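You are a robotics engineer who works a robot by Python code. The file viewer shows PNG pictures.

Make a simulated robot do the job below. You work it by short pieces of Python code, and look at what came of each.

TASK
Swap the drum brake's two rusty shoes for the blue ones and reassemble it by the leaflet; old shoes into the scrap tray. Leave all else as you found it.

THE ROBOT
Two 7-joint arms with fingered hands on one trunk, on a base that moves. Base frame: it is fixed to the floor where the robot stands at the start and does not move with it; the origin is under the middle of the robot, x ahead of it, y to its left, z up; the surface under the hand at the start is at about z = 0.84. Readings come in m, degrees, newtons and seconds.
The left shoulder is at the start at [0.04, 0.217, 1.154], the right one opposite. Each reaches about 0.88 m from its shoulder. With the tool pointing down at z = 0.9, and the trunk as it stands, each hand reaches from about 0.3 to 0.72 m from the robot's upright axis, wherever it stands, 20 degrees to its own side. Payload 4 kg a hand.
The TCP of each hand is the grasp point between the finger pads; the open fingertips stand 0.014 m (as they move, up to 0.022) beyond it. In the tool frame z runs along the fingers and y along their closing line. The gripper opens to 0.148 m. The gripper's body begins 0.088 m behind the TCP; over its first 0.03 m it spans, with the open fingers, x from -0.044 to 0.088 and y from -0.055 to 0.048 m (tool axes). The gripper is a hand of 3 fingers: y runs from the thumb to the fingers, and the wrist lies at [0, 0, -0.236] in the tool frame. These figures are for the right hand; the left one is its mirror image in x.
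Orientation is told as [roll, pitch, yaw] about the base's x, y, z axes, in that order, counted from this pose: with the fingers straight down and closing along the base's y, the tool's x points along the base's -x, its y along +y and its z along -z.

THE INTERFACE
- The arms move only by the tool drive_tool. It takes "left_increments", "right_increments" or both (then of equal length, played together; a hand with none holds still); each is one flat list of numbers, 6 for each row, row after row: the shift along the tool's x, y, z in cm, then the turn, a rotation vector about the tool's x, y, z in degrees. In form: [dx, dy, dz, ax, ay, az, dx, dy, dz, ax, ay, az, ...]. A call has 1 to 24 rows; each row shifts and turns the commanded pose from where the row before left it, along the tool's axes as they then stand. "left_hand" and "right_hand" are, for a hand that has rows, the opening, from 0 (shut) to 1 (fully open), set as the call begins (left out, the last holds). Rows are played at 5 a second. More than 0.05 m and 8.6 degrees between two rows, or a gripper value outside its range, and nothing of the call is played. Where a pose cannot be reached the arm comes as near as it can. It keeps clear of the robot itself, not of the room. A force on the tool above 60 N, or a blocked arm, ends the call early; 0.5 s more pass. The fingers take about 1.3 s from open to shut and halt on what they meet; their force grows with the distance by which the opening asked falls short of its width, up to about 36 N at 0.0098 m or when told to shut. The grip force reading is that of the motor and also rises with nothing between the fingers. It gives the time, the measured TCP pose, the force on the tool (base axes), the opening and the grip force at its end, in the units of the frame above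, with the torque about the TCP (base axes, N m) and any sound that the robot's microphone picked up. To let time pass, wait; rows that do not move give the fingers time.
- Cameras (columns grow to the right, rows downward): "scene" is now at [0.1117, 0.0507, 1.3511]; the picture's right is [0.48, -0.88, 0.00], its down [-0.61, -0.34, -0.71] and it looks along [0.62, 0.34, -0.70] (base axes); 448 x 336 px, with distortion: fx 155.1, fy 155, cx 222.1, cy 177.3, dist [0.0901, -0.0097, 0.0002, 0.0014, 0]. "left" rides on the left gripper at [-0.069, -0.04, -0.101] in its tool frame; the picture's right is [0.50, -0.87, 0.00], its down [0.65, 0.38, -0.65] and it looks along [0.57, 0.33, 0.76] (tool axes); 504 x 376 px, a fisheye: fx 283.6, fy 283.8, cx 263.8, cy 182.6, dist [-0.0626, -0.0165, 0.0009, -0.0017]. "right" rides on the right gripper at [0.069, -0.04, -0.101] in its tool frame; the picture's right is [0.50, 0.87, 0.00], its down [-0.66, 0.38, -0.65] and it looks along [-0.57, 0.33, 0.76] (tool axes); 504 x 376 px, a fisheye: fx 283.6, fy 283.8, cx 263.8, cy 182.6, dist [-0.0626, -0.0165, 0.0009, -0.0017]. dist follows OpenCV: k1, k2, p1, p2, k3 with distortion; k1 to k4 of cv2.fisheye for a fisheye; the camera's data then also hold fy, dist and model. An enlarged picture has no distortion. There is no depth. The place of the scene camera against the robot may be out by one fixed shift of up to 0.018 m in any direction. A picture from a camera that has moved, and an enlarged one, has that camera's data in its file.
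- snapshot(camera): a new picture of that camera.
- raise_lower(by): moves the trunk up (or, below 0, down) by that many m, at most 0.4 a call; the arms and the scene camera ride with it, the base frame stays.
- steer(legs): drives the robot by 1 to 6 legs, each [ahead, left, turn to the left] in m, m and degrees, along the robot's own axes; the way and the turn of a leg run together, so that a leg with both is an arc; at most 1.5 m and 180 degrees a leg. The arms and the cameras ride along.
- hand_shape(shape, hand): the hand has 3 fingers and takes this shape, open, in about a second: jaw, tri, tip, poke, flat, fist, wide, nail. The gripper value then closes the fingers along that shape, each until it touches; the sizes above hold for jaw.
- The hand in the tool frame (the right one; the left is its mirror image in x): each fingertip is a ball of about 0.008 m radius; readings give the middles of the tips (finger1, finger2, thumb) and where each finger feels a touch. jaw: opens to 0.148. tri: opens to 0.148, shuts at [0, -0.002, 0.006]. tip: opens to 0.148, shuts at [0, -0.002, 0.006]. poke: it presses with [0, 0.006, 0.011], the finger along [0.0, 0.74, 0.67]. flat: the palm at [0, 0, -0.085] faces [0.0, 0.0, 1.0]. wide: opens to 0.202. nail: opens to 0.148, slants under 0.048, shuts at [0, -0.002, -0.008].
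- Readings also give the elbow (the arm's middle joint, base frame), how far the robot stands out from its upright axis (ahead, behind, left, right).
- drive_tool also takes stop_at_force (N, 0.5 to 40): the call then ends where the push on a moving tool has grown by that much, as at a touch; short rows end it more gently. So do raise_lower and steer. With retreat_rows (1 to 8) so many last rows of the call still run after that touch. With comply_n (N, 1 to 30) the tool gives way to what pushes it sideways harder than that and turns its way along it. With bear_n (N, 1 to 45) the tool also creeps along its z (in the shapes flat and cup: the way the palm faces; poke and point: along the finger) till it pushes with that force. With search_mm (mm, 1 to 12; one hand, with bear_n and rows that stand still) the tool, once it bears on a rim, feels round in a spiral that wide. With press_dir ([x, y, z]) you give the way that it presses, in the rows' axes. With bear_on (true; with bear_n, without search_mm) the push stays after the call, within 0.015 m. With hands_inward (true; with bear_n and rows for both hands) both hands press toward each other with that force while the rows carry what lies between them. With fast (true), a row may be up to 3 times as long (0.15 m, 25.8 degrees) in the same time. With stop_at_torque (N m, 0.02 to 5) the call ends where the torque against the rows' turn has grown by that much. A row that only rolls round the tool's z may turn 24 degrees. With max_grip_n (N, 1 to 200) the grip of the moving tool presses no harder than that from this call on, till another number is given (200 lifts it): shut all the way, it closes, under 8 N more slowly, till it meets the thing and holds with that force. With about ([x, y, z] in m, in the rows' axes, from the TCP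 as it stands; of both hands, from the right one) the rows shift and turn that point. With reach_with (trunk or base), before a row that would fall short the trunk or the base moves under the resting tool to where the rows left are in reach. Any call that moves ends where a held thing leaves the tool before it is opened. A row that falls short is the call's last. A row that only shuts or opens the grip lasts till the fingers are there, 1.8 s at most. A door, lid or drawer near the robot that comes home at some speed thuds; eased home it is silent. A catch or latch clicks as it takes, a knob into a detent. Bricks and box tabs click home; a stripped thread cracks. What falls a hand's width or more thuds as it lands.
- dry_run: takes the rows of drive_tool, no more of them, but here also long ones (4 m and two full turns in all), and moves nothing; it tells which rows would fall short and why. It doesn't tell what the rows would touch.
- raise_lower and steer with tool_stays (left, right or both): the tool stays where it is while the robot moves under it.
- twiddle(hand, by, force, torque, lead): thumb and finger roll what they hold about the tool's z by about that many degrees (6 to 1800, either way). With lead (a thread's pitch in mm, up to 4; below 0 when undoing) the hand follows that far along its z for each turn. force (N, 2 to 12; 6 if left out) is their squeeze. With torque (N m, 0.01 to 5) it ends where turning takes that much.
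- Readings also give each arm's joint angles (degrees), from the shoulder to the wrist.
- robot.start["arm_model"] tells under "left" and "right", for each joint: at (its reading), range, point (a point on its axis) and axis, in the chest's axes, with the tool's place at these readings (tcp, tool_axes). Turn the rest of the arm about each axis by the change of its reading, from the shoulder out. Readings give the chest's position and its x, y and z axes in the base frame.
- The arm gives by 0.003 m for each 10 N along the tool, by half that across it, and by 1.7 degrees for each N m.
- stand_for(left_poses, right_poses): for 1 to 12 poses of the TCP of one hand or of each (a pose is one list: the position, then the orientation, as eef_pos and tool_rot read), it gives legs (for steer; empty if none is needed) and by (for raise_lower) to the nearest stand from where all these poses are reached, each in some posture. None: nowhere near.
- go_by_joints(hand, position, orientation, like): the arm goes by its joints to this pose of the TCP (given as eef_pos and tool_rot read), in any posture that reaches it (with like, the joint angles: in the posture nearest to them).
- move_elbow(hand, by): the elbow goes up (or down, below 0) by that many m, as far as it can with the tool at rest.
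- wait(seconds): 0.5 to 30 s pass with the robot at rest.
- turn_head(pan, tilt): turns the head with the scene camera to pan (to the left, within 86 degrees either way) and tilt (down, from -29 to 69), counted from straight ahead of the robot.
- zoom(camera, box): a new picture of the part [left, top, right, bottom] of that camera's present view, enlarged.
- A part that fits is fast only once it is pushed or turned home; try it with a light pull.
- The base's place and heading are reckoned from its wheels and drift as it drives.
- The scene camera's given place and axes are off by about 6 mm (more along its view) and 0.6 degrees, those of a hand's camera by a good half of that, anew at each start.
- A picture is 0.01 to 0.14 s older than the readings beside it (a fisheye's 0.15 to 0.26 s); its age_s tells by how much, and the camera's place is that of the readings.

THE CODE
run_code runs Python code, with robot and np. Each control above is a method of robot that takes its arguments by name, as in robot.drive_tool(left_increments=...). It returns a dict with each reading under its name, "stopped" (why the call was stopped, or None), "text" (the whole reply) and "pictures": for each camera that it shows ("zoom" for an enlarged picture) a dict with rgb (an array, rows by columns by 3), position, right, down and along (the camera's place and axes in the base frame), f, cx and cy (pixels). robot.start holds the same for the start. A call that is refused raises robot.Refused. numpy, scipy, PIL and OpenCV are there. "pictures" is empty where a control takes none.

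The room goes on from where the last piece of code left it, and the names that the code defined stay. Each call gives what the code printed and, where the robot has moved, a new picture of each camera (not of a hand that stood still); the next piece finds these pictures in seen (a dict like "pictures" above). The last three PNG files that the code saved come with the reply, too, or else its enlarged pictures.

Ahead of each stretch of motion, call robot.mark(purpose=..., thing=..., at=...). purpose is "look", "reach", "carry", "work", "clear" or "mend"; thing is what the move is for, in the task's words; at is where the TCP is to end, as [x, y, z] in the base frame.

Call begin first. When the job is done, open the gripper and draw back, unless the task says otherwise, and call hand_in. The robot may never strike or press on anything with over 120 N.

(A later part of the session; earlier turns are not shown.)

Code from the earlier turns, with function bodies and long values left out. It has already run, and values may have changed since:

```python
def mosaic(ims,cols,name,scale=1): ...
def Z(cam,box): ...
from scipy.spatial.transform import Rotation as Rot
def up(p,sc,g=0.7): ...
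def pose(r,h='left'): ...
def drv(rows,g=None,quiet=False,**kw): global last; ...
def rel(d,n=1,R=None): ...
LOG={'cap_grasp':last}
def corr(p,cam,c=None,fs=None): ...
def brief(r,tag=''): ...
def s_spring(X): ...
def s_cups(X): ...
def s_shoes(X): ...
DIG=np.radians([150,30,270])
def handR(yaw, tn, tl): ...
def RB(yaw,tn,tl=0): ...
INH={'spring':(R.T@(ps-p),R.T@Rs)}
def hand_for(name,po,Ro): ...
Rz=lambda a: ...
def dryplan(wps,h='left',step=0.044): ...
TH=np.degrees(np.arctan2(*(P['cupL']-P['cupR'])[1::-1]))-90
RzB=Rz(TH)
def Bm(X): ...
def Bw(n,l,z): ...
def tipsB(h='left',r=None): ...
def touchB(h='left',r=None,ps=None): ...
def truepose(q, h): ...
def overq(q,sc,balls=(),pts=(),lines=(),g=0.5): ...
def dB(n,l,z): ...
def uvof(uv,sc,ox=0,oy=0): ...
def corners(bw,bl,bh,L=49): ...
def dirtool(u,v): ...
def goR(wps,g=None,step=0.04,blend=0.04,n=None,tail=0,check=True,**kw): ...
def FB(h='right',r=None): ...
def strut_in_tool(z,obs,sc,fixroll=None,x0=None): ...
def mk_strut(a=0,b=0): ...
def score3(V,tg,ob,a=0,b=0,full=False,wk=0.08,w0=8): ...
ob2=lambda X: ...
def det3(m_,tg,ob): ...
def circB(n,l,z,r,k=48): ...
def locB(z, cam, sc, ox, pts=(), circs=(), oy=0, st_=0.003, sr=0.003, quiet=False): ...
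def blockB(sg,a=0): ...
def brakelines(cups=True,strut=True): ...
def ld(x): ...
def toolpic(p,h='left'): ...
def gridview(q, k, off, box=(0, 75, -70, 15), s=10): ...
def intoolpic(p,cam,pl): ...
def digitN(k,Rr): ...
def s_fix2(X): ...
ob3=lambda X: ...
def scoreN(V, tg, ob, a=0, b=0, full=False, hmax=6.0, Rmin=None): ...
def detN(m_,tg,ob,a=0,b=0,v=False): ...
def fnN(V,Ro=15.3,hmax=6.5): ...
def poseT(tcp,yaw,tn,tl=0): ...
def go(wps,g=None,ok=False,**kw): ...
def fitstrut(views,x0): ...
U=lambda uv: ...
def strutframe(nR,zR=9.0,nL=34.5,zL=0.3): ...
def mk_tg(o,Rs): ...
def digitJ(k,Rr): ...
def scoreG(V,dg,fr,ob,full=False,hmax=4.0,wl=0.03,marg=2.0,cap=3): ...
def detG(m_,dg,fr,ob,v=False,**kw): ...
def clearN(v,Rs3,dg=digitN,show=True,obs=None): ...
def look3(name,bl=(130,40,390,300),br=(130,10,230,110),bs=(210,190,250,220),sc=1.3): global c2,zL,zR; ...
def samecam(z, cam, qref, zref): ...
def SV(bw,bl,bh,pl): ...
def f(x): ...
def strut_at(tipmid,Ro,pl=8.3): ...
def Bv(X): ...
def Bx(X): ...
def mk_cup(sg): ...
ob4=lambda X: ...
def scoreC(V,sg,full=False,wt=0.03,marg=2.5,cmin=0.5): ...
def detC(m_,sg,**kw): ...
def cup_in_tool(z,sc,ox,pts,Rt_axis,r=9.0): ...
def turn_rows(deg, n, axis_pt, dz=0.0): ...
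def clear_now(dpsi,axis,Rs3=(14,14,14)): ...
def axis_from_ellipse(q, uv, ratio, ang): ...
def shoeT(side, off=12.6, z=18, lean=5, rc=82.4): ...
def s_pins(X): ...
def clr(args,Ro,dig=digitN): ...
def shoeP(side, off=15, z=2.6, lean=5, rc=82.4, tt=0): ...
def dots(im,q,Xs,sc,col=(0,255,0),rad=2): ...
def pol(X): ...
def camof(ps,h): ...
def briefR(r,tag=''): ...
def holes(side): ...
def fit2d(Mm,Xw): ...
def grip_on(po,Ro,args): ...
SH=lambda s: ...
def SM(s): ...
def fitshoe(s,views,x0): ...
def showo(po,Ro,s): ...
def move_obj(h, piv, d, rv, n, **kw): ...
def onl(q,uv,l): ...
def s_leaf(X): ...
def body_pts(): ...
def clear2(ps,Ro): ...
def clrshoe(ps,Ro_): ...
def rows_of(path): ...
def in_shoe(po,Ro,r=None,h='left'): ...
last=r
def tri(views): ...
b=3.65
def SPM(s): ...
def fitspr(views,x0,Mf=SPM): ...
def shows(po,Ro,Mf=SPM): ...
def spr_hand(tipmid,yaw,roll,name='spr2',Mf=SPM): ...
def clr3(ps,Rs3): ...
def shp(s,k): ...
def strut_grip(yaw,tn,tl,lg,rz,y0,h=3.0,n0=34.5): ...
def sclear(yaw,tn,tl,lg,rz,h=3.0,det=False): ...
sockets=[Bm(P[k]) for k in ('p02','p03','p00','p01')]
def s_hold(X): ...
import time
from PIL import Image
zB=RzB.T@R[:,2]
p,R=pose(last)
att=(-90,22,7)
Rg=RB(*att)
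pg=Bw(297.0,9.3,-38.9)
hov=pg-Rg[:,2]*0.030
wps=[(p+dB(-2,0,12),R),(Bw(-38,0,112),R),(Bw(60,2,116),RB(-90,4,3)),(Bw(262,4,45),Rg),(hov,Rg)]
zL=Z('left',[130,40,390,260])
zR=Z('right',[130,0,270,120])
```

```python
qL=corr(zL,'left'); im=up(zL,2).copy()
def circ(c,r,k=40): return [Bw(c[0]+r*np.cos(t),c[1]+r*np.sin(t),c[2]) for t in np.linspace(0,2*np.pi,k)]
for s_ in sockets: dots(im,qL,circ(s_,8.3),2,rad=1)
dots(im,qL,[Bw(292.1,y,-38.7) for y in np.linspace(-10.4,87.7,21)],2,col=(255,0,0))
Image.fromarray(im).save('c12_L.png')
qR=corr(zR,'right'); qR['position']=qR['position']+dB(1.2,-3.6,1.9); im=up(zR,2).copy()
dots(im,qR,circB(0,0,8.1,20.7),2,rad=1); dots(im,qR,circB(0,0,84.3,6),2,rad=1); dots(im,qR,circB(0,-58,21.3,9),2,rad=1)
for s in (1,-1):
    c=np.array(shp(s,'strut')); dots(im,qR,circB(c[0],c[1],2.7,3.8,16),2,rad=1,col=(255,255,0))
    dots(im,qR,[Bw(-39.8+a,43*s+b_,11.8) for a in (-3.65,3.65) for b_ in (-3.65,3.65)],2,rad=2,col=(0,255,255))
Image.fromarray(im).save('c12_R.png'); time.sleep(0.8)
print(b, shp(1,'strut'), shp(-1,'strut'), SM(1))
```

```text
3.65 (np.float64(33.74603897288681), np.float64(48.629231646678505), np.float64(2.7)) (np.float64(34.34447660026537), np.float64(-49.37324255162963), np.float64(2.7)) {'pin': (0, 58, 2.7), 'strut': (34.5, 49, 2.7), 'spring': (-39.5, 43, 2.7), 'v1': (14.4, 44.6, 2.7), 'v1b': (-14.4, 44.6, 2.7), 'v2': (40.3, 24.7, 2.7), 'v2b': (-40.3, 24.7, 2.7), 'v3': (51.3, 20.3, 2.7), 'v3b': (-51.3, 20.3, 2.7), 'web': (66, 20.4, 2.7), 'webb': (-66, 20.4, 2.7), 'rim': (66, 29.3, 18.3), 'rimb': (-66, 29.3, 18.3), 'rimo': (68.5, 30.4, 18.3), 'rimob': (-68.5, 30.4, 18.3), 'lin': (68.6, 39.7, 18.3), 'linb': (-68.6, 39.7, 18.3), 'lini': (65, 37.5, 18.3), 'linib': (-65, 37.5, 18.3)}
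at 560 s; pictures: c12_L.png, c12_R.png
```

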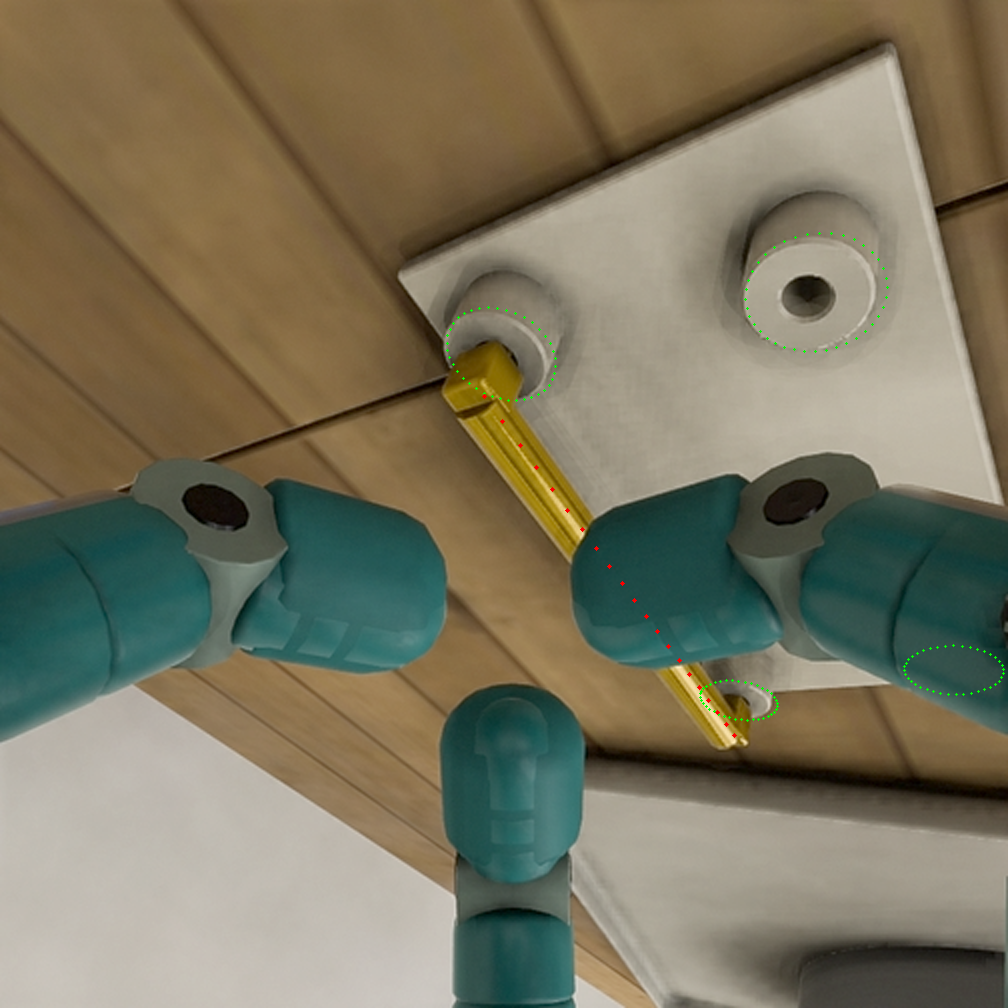

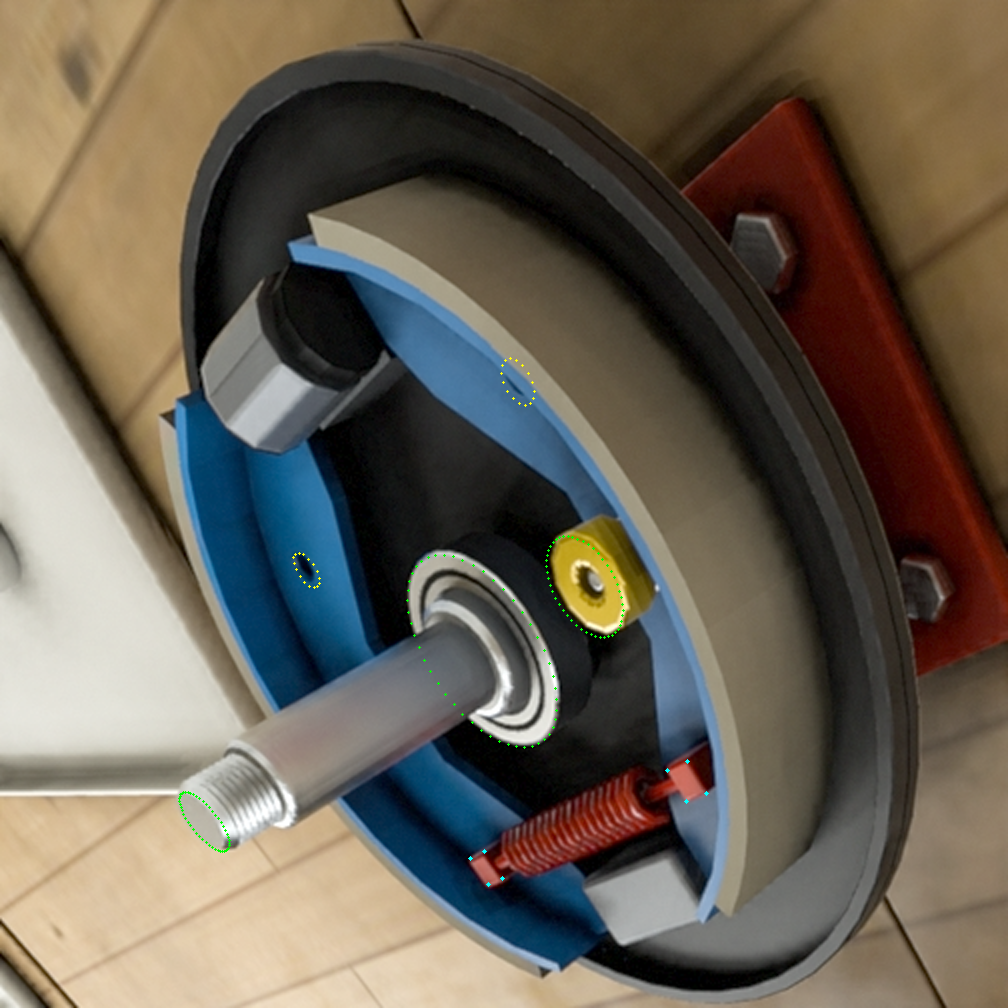

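```python
z1=Z('left',[232,68,292,128]); z2=Z('left',[300,172,360,232])
mosaic([up(z1,1.6),up(z2,1.6)],2,'c13.png'); time.sleep(0.8)
```

```text
at 560 s; pictures: c13.png
```

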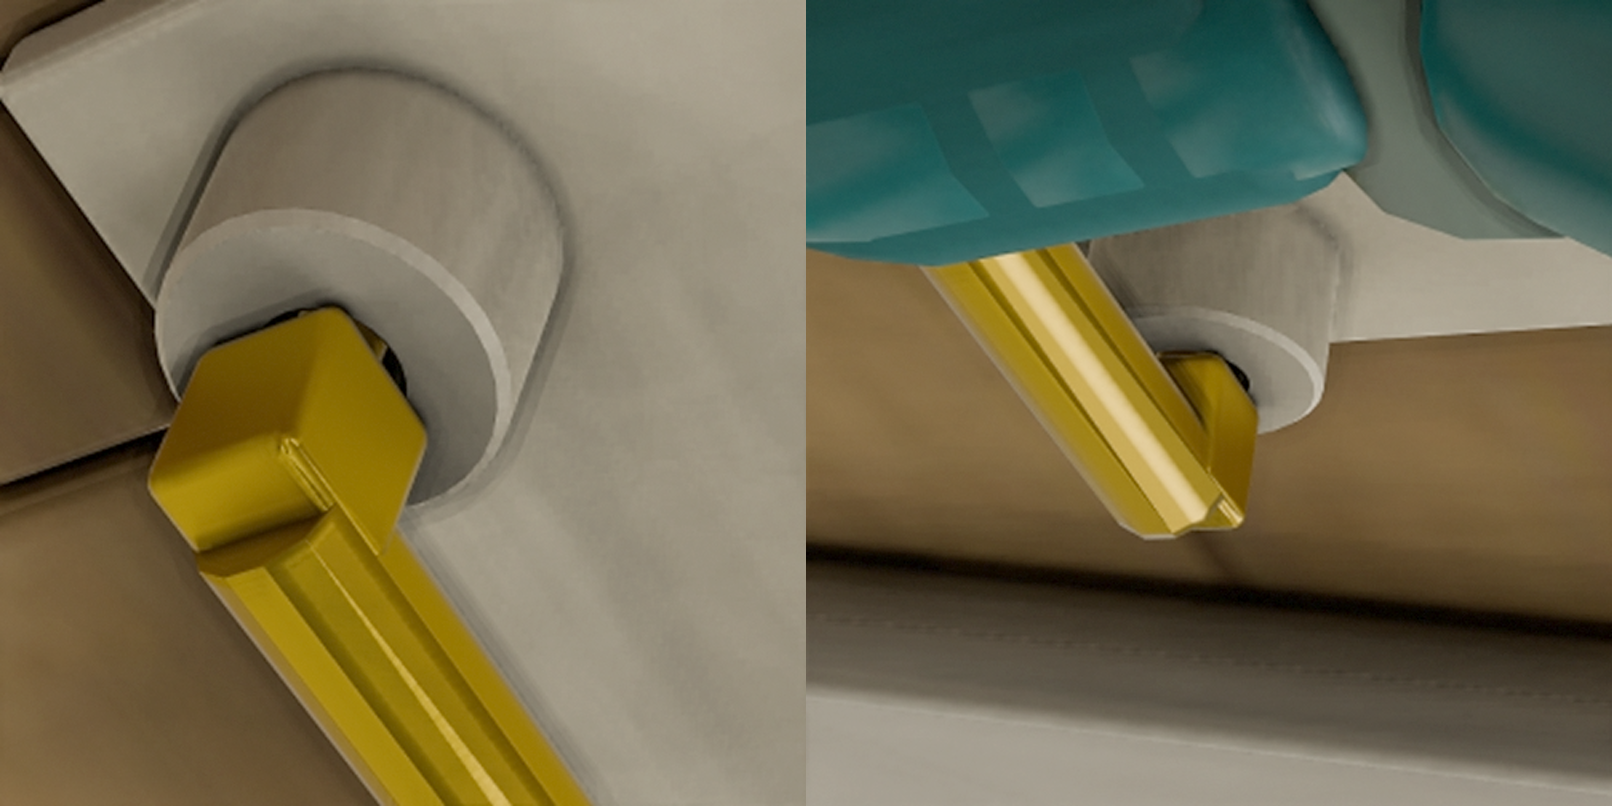

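```python
def STM(s): return dict(nr=(-b,49*s-b,0),nl=(-b,49*s+b,0),fl=(b,49*s+b,0),fr=(b,49*s-b,0),bnr=(-b,49*s-b,-8.2),bnl=(-b,49*s+b,-8.2),bfr=(b,49*s-b,-8.2),bfl=(b,49*s+b,-8.2),tip=(0,49*s,-16.2))
q1=corr(z1,'left'); q2=corr(z2,'left')
res=fitspr([(q1,1.6,0,1,dict(Rnr=(287,440),Rfr=(148,487),Rbnr=(336,303),Rbfr=(203,351),Rbnl=(429,432),Rnl=(380,555))),
            (q2,1.6,806,1,dict(Lbnr=(1215,351),Lbnl=(1259,405),Lnl=(1246,526)))],[292,38.6,-39,0,0,0],STM)
print(res)
```

```text
(array([  99.926 ,  266.2097, -243.9295]), array([[ 0.7516, -0.6589, -0.0326],
       [ 0.6593,  0.7519,  0.0034],
       [ 0.0223, -0.024 ,  0.9995]]), array([303.8, 346.8, 359.3, 380.2, 261.6, 211.4, 564.5, 608. , 663.8]))
at 560 s; pictures: none, as the robot has not moved
```

```python
x0=np.concatenate([Bw(292,38.6,-39),[0,0,np.radians(TH)]])
po,Ro,rs=fitspr([(q1,1.6,0,1,dict(Rnr=(287,440),Rfr=(148,487),Rbnr=(336,303),Rbfr=(203,351),Rbnl=(429,432),Rnl=(380,555))),
            (q2,1.6,806,1,dict(Lbnr=(1215,351),Lbnl=(1259,405),Lnl=(1246,526)))],x0,STM)
shows(po,Ro,STM); print(rs)
def ovl(z,q,sc,po,Ro,Mf=STM):
    im=up(z,sc).copy()
    for s in (1,-1):
        M_=Mf(s); dots(im,q,[po+Ro@np.array(v)/1000 for v in M_.values()],sc,rad=3)
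        dots(im,q,[po+Ro@np.array([4*np.cos(t),47.5*s,4*np.sin(t)])/1000 for t in np.linspace(0,2*np.pi,24)],sc,col=(255,0,0),rad=2)
        dots(im,q,[po+Ro@np.array([2*np.cos(t),49*s+2*np.sin(t),-16.2])/1000 for t in np.linspace(0,2*np.pi,16)],sc,col=(0,255,255),rad=1)
    return im
mosaic([ovl(z1,q1,1.6,po,Ro),ovl(z2,q2,1.6,po,Ro)],2,'c14.png'); time.sleep(0.8)
print('TCP',Bx(pose(last)[0]).round(1))
```

```text
tips L [294.6  88.1 -54.9] R [294.1  -9.9 -54.6] top [294.   39.2 -38.6] rot [-0.2 -1.3 -0.3]
[4.3 3.1 1.1 2.  1.5 5.6 1.9 2.7 3.3]
TCP [288.6   4.9 -10.9]
at 560 s; pictures: c14.png
```

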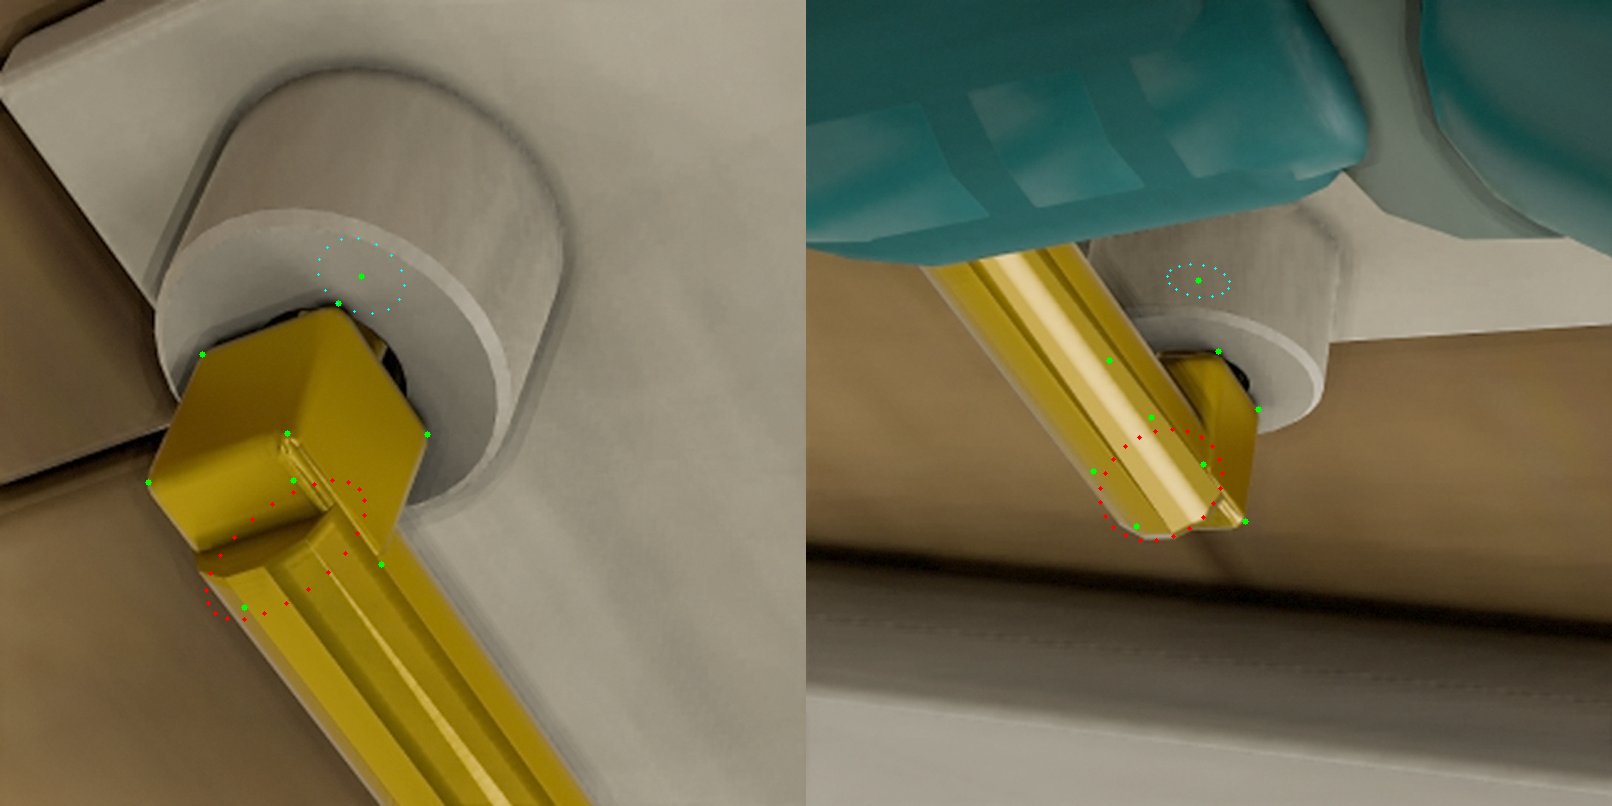

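```python
p,R=pose(last)
rod=Bw(294.0,9.7,-39.3)
pg=rod-R@np.array([0,-0.004,-0.003])
print('target',Bx(pg).round(1),'tool-frame step',(R.T@(pg-p)*1000).round(1))
robot.mark(purpose='reach',thing='gold strut',at=list(pg))
mid=pg-R[:,2]*0.012
r=go([(mid,R),(pg,R)],n=5,tail=1,stop_at_force=5,ok=True)
print('TCP',Bx(pose(last)[0]).round(1), last['left_touch'])
time.sleep(0.3)
zL=Z('left',[170,50,370,250]); Image.fromarray(up(zL,2)).save('c15.png'); time.sleep(0.8)
```

```text
target [298.8  10.  -40.5] tool-frame step [ 1.1 -1.8 31.7]
  rows 6 err mm [-1.9 -0.3  1.2] deg [0. 0. 0.]
 t 562.2 [0.6647, 0.4722, 0.8614] [22.3, 7.1, -67.9] F [0.8, 0.5, -0.4] M [-0.01, -0.04, 0.0] w 0.0188 g 0.0 q7 -121.4  
Traceback (most recent call last):
  File "code316", line 9, in <module>
    print('TCP',Bx(pose(last)[0]).round(1), last['left_touch'])
                                            ~~~~^^^^^^^^^^^^^^
KeyError: 'left_touch'
at 562 s; pictures: scene, left
```

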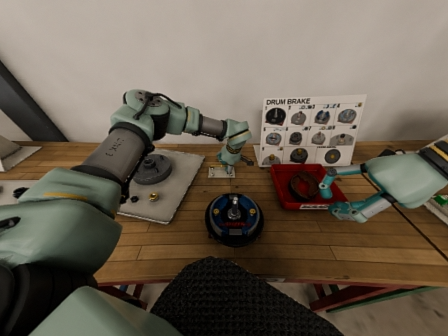

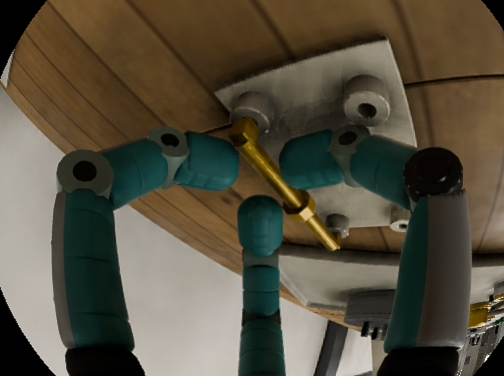

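```python
print('TCP',Bx(pose(last)[0]).round(1))
z1=Z('left',[215,100,285,170]); z2=Z('left',[295,195,365,265])
q1=corr(z1,'left'); q2=corr(z2,'left')
mosaic([ovl(z1,q1,1.6,po,Ro),ovl(z2,q2,1.6,po,Ro)],2,'c16.png'); time.sleep(0.8)
```

```text
TCP [297.   10.4 -39.3]
at 562 s; pictures: c16.png
```

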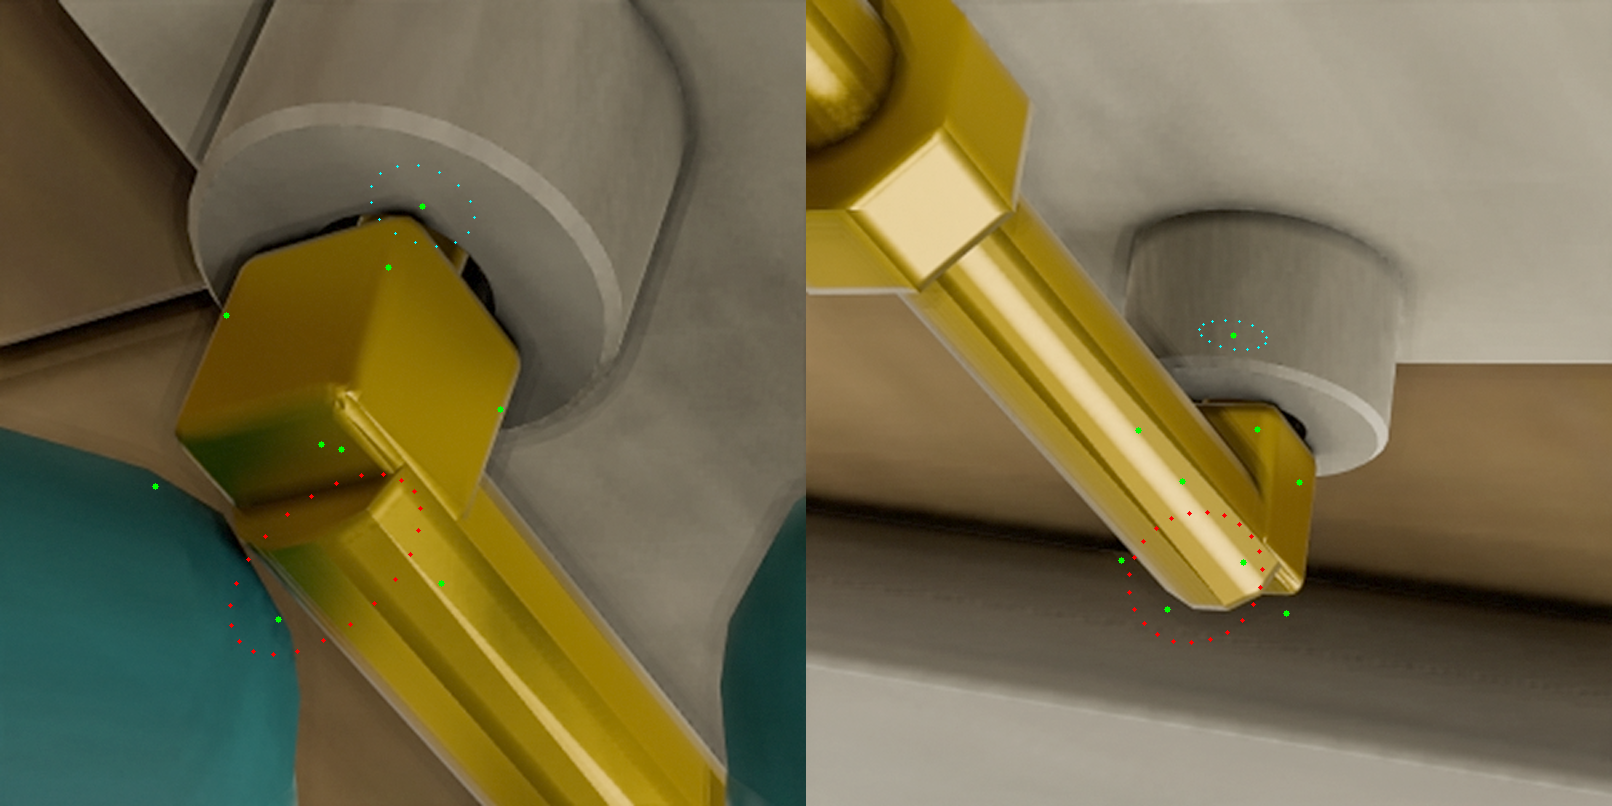

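```python
x0=np.concatenate([Bw(292,38.6,-39),[0,0,np.radians(TH)]])
po,Ro,rs=fitspr([(q1,1.6,0,1,dict(Rnr=(340,392),Rfr=(174,435),Rbnr=(408,211),Rbfr=(243,265),Rbnl=(522,358),Rnl=(462,522))),
            (q2,1.6,806,1,dict(Lbnr=(1272,402),Lbnl=(1317,453),Lnl=(1302,592)))],x0,STM)
shows(po,Ro,STM); print(rs)
p,R=pose(last)
def rod_in_tool(po,Ro,p,R):
    a=R.T@(po+Ro@np.array([0,0,-0.0008])-p)*1000; d=R.T@Ro[:,1]; s=-a[0]/d[0]; return (a+s*d).round(1),round(s,1),np.degrees(np.arcsin(d[1:])).round(1)
print(rod_in_tool(po,Ro,p,R))
```

```text
tips L [293.5  87.3 -56.1] R [293.2 -10.7 -56. ] top [292.9  38.3 -39.9] rot [-0.1 -1.6 -0.2]
[3.4 1.3 1.1 1.1 1.9 5.  1.  2.6 3. ]
(array([ 0. , -4.3, -0.3]), np.float64(-27.8), array([-1.4,  7.2]))
at 562 s; pictures: none, as the robot has not moved
```

```python
p,R=pose(last)
r=drv(np.vstack([rel(R[:,2]*0.0030+dB(0,-1.7,0)),np.zeros((1,6))]),quiet=True,stop_at_force=5); brief(r)
print('TCP',Bx(pose(last)[0]).round(1))
r=drv(np.zeros((2,6)),g=0,quiet=True,max_grip_n=10); brief(r); print(r['left_fingertips'],r.get('left_touch'))
time.sleep(0.3)
z1=Z('left',[215,100,285,170]); z2=Z('left',[295,195,365,265]); zL=Z('left',[170,70,370,270])
q1=corr(z1,'left'); q2=corr(z2,'left')
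mosaic([ovl(z1,q1,1.6,po,Ro),ovl(z2,q2,1.6,po,Ro)],2,'c17.png'); Image.fromarray(up(zL,2)).save('c17b.png'); time.sleep(0.8)
```

```text
t 563.1 [0.6655, 0.4712, 0.8593] [22.2, 7.1, -68.0] F [0.1, 2.6, 2.7] M [-0.03, 0.08, -0.09] w 0.0188 g 0.0 q7 -121.8  
TCP [297.4   9.2 -41.4]
 t 564.4 [0.6655, 0.4705, 0.8599] [22.3, 7.0, -67.8] F [0.53, 0.82, 1.78] M [0.0, 0.01, 0.02] w 0.009 g 10.1 q7 -121.6  
[[-0.0064, 0.0054, -0.0081], [0.0108, 0.0058, -0.0094], [-0.0003, -0.0154, -0.0082]] [[-0.0056, -0.0005, -0.0066], None, [-0.0003, -0.009, -0.0063]]
at 564 s; pictures: scene, left, c17.png, c17b.png
```

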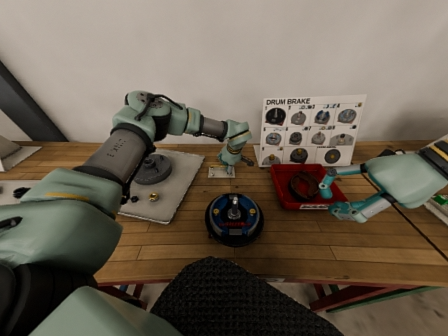

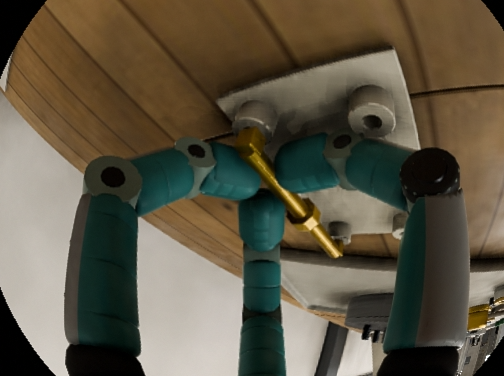

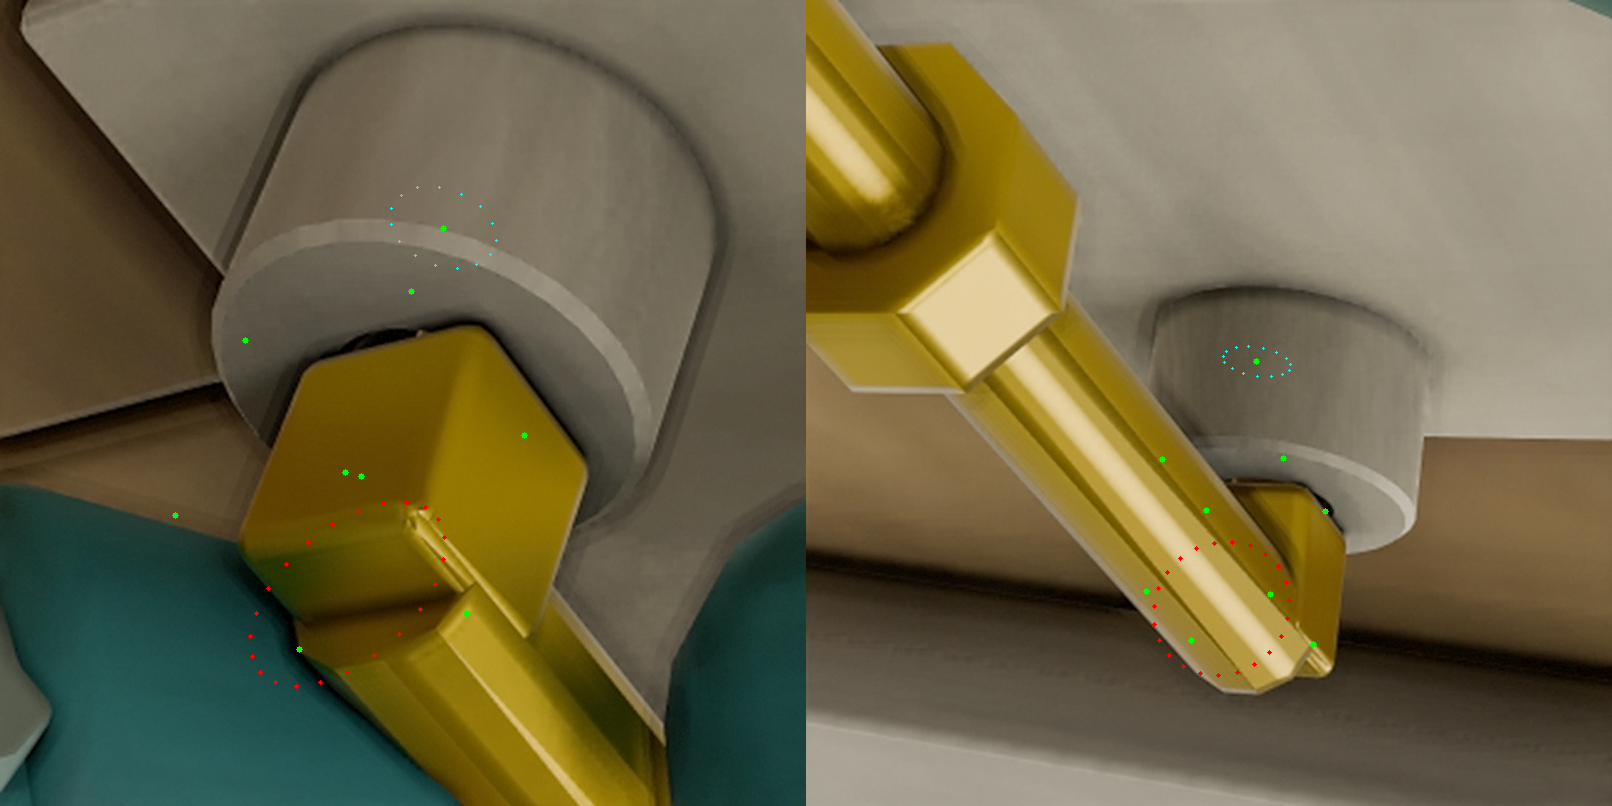

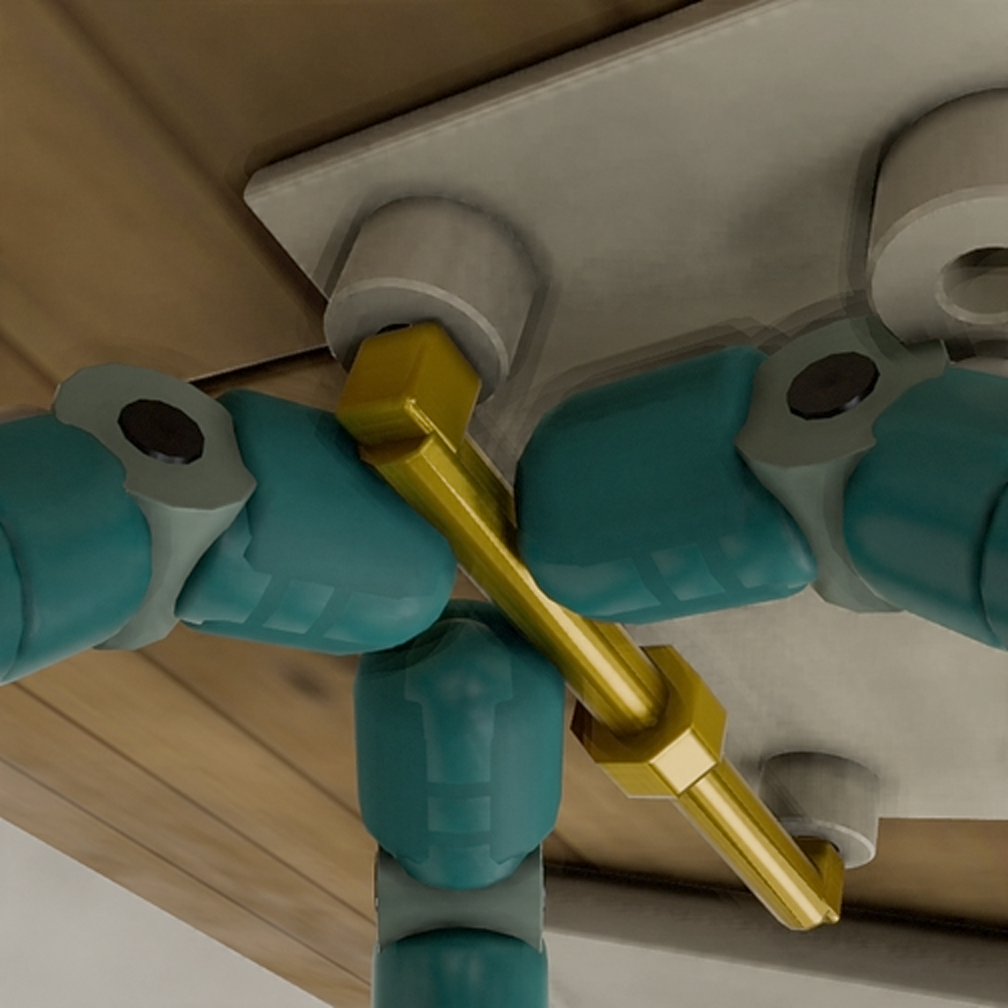

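```python
x0=np.concatenate([Bw(292,38.6,-39),[0,0,np.radians(TH)]])
po,Ro,rs=fitspr([(q1,1.6,0,1,dict(Rnr=(415,510),Rfr=(237,548),Rbnr=(478,322),Rbfr=(303,367),Rbnl=(590,467),Rnl=(530,640))),
            (q2,1.6,806,1,dict(Lbnr=(1302,483),Lbnl=(1347,533),Lnl=(1333,675)))],x0,STM)
shows(po,Ro,STM); print(rs); p,R=pose(last); print(rod_in_tool(po,Ro,p,R))
LOG['strut2_grasp']=last
robot.mark(purpose='carry',thing='gold strut',at=list(Bw(38,-30,16)))
r=drv(np.vstack([rel(dB(0,0,12),3),rel(dB(-1,0,12),1),np.zeros((2,6))]),quiet=True,stop_at_force=8); brief(r); print(r['left_fingertips'],r.get('left_touch'))
time.sleep(0.3)
z1=Z('left',[215,100,285,170]); z2=Z('left',[295,195,365,265]); zL=Z('left',[170,70,370,270])
q1=corr(z1,'left'); q2=corr(z2,'left')
mosaic([up(z1,1.6),up(z2,1.6)],2,'c18.png'); Image.fromarray(up(zL,2)).save('c18b.png'); time.sleep(0.8)
```

```text
tips L [292.5  88.3 -55. ] R [290.8  -9.7 -54.9] top [291.2  39.3 -38.8] rot [-0.1 -1.8 -1. ]
[2.7 0.8 0.6 1.4 2.3 4.7 1.9 2.6 2.9]
(array([ 0. , -5.5, -3.7]), np.float64(-31.1), array([-0.5,  7.4]))
 t 566.7 [0.6656, 0.4696, 0.8832] [22.3, 7.0, -67.8] F [0.03, -0.07, -0.32] M [0.01, -0.06, 0.0] w 0.0076 g 7.0 q7 -122.9  
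[[-0.0055, 0.0051, -0.0093], [0.0078, 0.0048, -0.0102], [-0.0003, -0.014, -0.0092]] [[-0.0033, 0.0003, -0.0075], [0.005, 0.0024, -0.0057], [0.0006, -0.0073, -0.007]]
at 567 s; pictures: scene, left, c18.png, c18b.png
```

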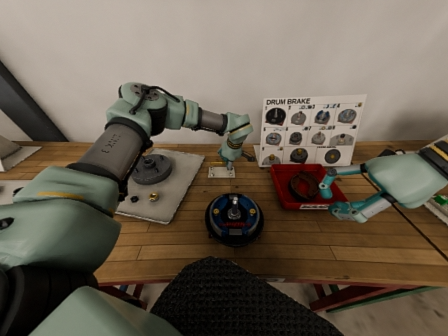

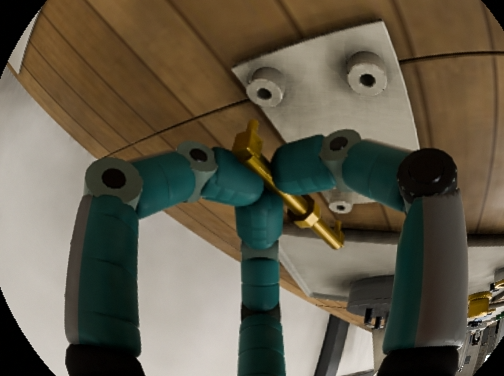

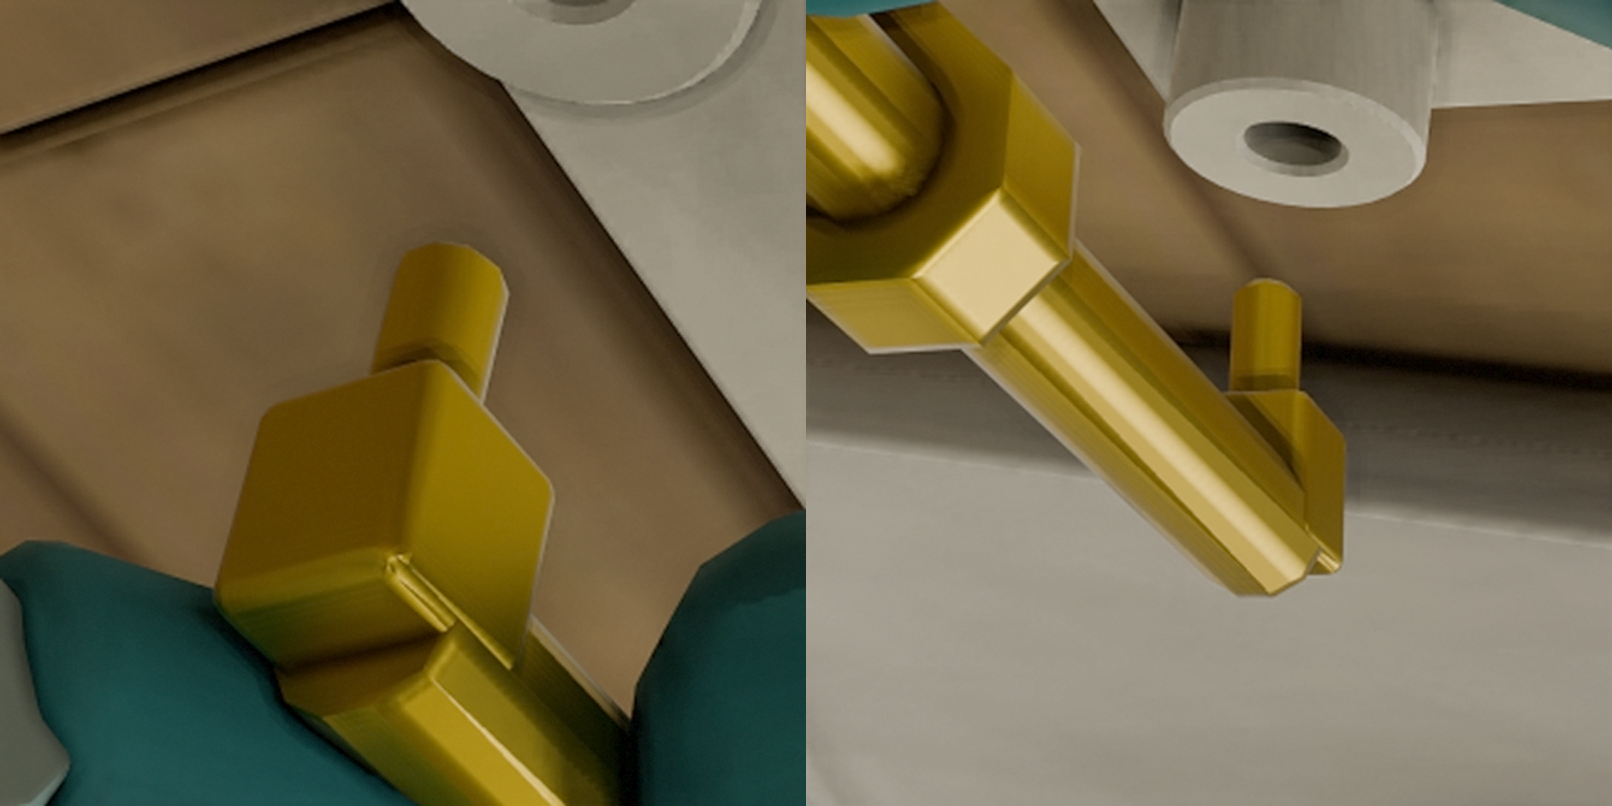

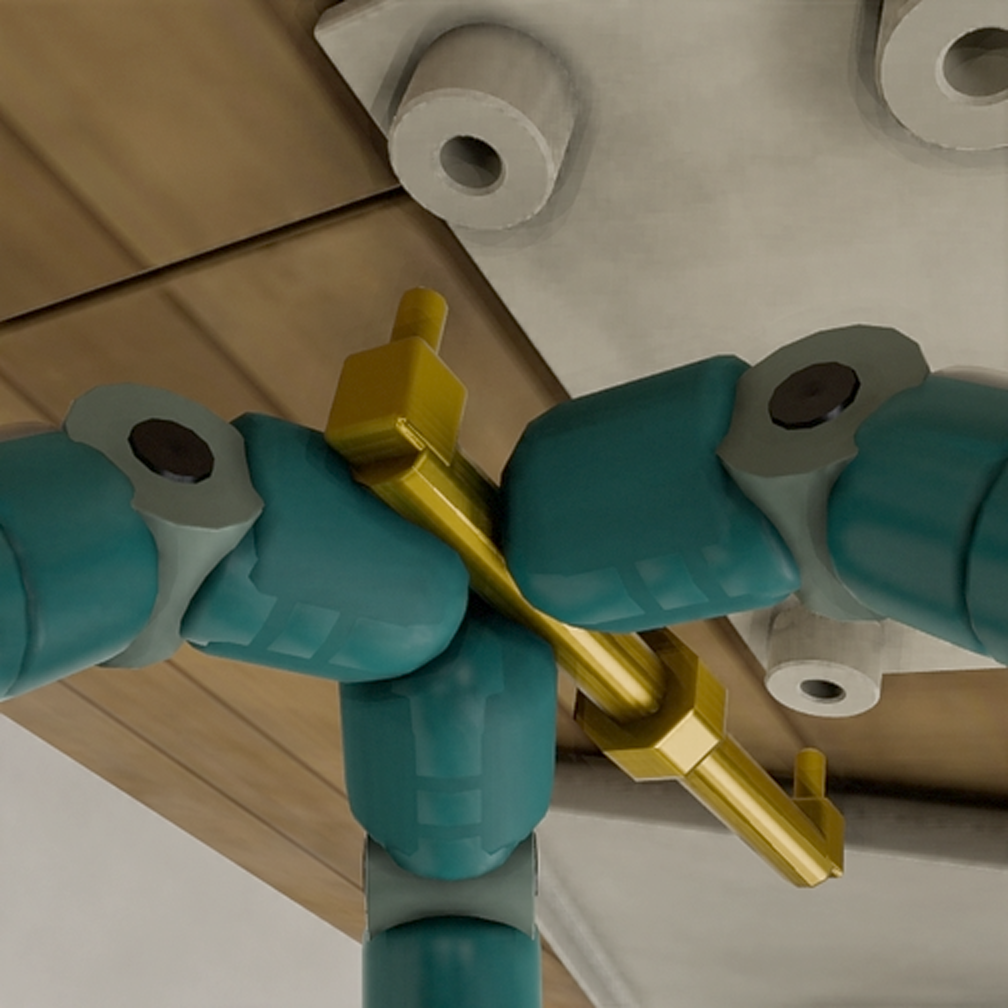

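```python
x0=np.concatenate([Bw(292,38.6,-15),[0,0,np.radians(TH)]])
V=[(q1,1.6,0,1,dict(Rnr=(398,558),Rfr=(212,598),Rbnr=(440,356),Rbfr=(262,406),Rbnl=(556,487),Rnl=(517,672))),
            (q2,1.6,806,1,dict(Lbnr=(1303,391),Lbnl=(1346,437),Lnl=(1342,572)))]
po,Ro,rs=fitspr(V,x0,STM)
shows(po,Ro,STM); print(rs); p,R=pose(last); print(rod_in_tool(po,Ro,p,R))
mosaic([ovl(z1,q1,1.6,po,Ro),ovl(z2,q2,1.6,po,Ro)],2,'c19.png'); time.sleep(0.8)
```

```text
tips L [293.1  86.4 -36.1] R [291.5 -11.2 -28.4] top [291.1  38.9 -16.1] rot [-4.5 -4.4 -0.7]
[4.6 1.7 1.5 1.9 0.7 4.6 0.8 1.3 1. ]
(array([ 0. , -4.6, -5.3]), np.float64(-31.8), array([-2.3, 11.5]))
at 567 s; pictures: c19.png
```

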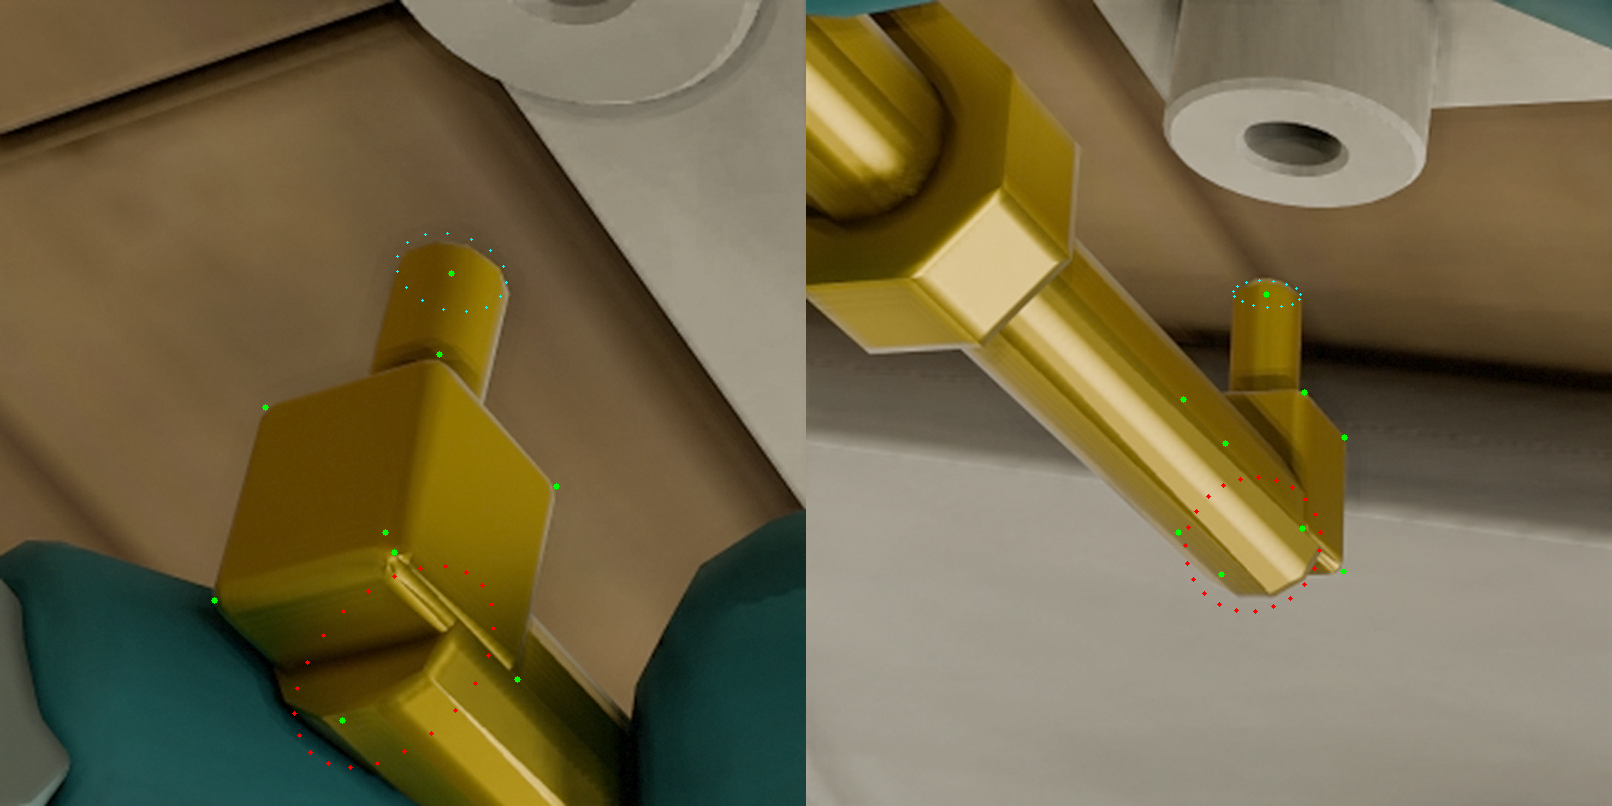

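```python
p,R=pose(last); INH['st2']=(R.T@(po-p),R.T@Ro)
HL=np.array(shp(1,'strut')); HR=np.array(shp(-1,'strut')); yawH=-np.degrees(np.arctan2(HL[0]-HR[0],HL[1]-HR[1])); print(HL,HR,yawH)
def st_pose(zR,phi,rho,dn=0,dl=0,dyaw=0):
    # right pin tip at height zR over its hole; phi: left end down; rho: pins lean toward +n
    Rb=Rz(yawH+dyaw)@Rot.from_euler('x',-phi,degrees=True).as_matrix()@Rot.from_euler('y',-rho,degrees=True).as_matrix()
    tipR=np.array([HR[0]+dn,HR[1]+dl,zR]); c=tipR-Rb@np.array(STM(-1)['tip'])
    return Bw(*c),RzB@Rb
def hclear(ps,Rs3,det=False):
    p_=Bx(ps[0]); Rm=RzB.T@ps[1]; o=[]
    for k in range(3):
        pts,rad=digitN(k,np.array(float(Rs3[k]))); X=p_+pts@Rm.T
        D=np.array([f(X)-rad for f in (s_fix2,s_shoes,s_cups,s_spring)]); i,j=np.unravel_index(D.argmin(),D.shape); o.append((round(float(D.min()),1),int(i),int(j)))
    top=(np.array([0,0,85.])-p_)@Rm
    return o,top.round(0)
print(DIG)
for rho in (0,4,8,12):
  for phi in (2,4.5):
    for zR in (1.7,):
        ps=hand_for('st2',*st_pose(zR,phi,rho)); zB=RzB.T@ps[1][:,2]
        print(rho,phi,zR,'TCP',Bx(ps[0]).round(1),'tn,tl',np.degrees(np.arcsin(zB[:2])).round(0),'closed',hclear(ps,(8,8,14))[0],'open',hclear(ps,(14.4,14.4,14.4)))
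```

```text
[33.746  48.6292  2.7   ] [ 34.3445 -49.3732   2.7   ] 0.34986386282133936
[2.618  0.5236 4.7124]
0 2 1.7 TCP [ 40.2 -30.9  12.9] tn,tl [18. 10.] closed [(-2.7, 1, 5), (1.7, 0, 4), (5.5, 1, 3)] open ([(-4.8, 1, 4), (0.3, 0, 4), (5.5, 1, 3)], array([ 44., -17., -75.]))
0 4.5 1.7 TCP [ 40.2 -30.4  12.1] tn,tl [18.  7.] closed [(-2.4, 1, 5), (0.4, 0, 4), (4.7, 0, 6)] open ([(-4.5, 1, 4), (-0.9, 0, 4), (4.6, 0, 6)], array([ 40., -16., -77.]))
4 2 1.7 TCP [ 39.4 -30.9  13.3] tn,tl [22. 10.] closed [(-1.6, 1, 5), (3.3, 0, 4), (4.4, 0, 6)] open ([(-3.6, 1, 4), (2.1, 0, 3), (4.3, 0, 6)], array([ 44., -11., -75.]))
4 4.5 1.7 TCP [ 39.4 -30.4  12.5] tn,tl [22.  7.] closed [(-1.2, 1, 5), (2.1, 0, 4), (3.5, 0, 6)] open ([(-3.3, 1, 4), (1.0, 0, 3), (3.4, 0, 6)], array([ 41., -10., -77.]))
8 2 1.7 TCP [ 38.5 -30.9  13.6] tn,tl [25. 10.] closed [(-0.5, 1, 5), (5.0, 0, 4), (3.4, 0, 6)] open ([(-2.5, 1, 4), (3.7, 0, 3), (3.3, 0, 6)], array([ 44.,  -4., -75.]))
8 4.5 1.7 TCP [ 38.5 -30.4  12.8] tn,tl [25.  8.] closed [(-0.0, 1, 5), (3.8, 0, 4), (2.7, 0, 6)] open ([(-2.0, 1, 4), (2.6, 0, 3), (2.6, 0, 6)], array([ 41.,  -3., -77.]))
12 2 1.7 TCP [ 37.7 -30.9  13.9] tn,tl [29. 10.] closed [(0.6, 1, 5), (3.9, 0, 11), (0.3, 3, 9)] open ([(-1.3, 1, 4), (4.3, 0, 11), (0.2, 3, 9)], array([ 44.,   2., -74.]))
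12 4.5 1.7 TCP [ 37.7 -30.4  13.1] tn,tl [29.  8.] closed [(1.1, 1, 5), (2.2, 0, 11), (-0.0, 3, 9)] open ([(-0.8, 1, 4), (2.6, 0, 11), (-0.2, 3, 9)], array([ 41.,   3., -76.]))
at 567 s; pictures: none, as the robot has not moved
```

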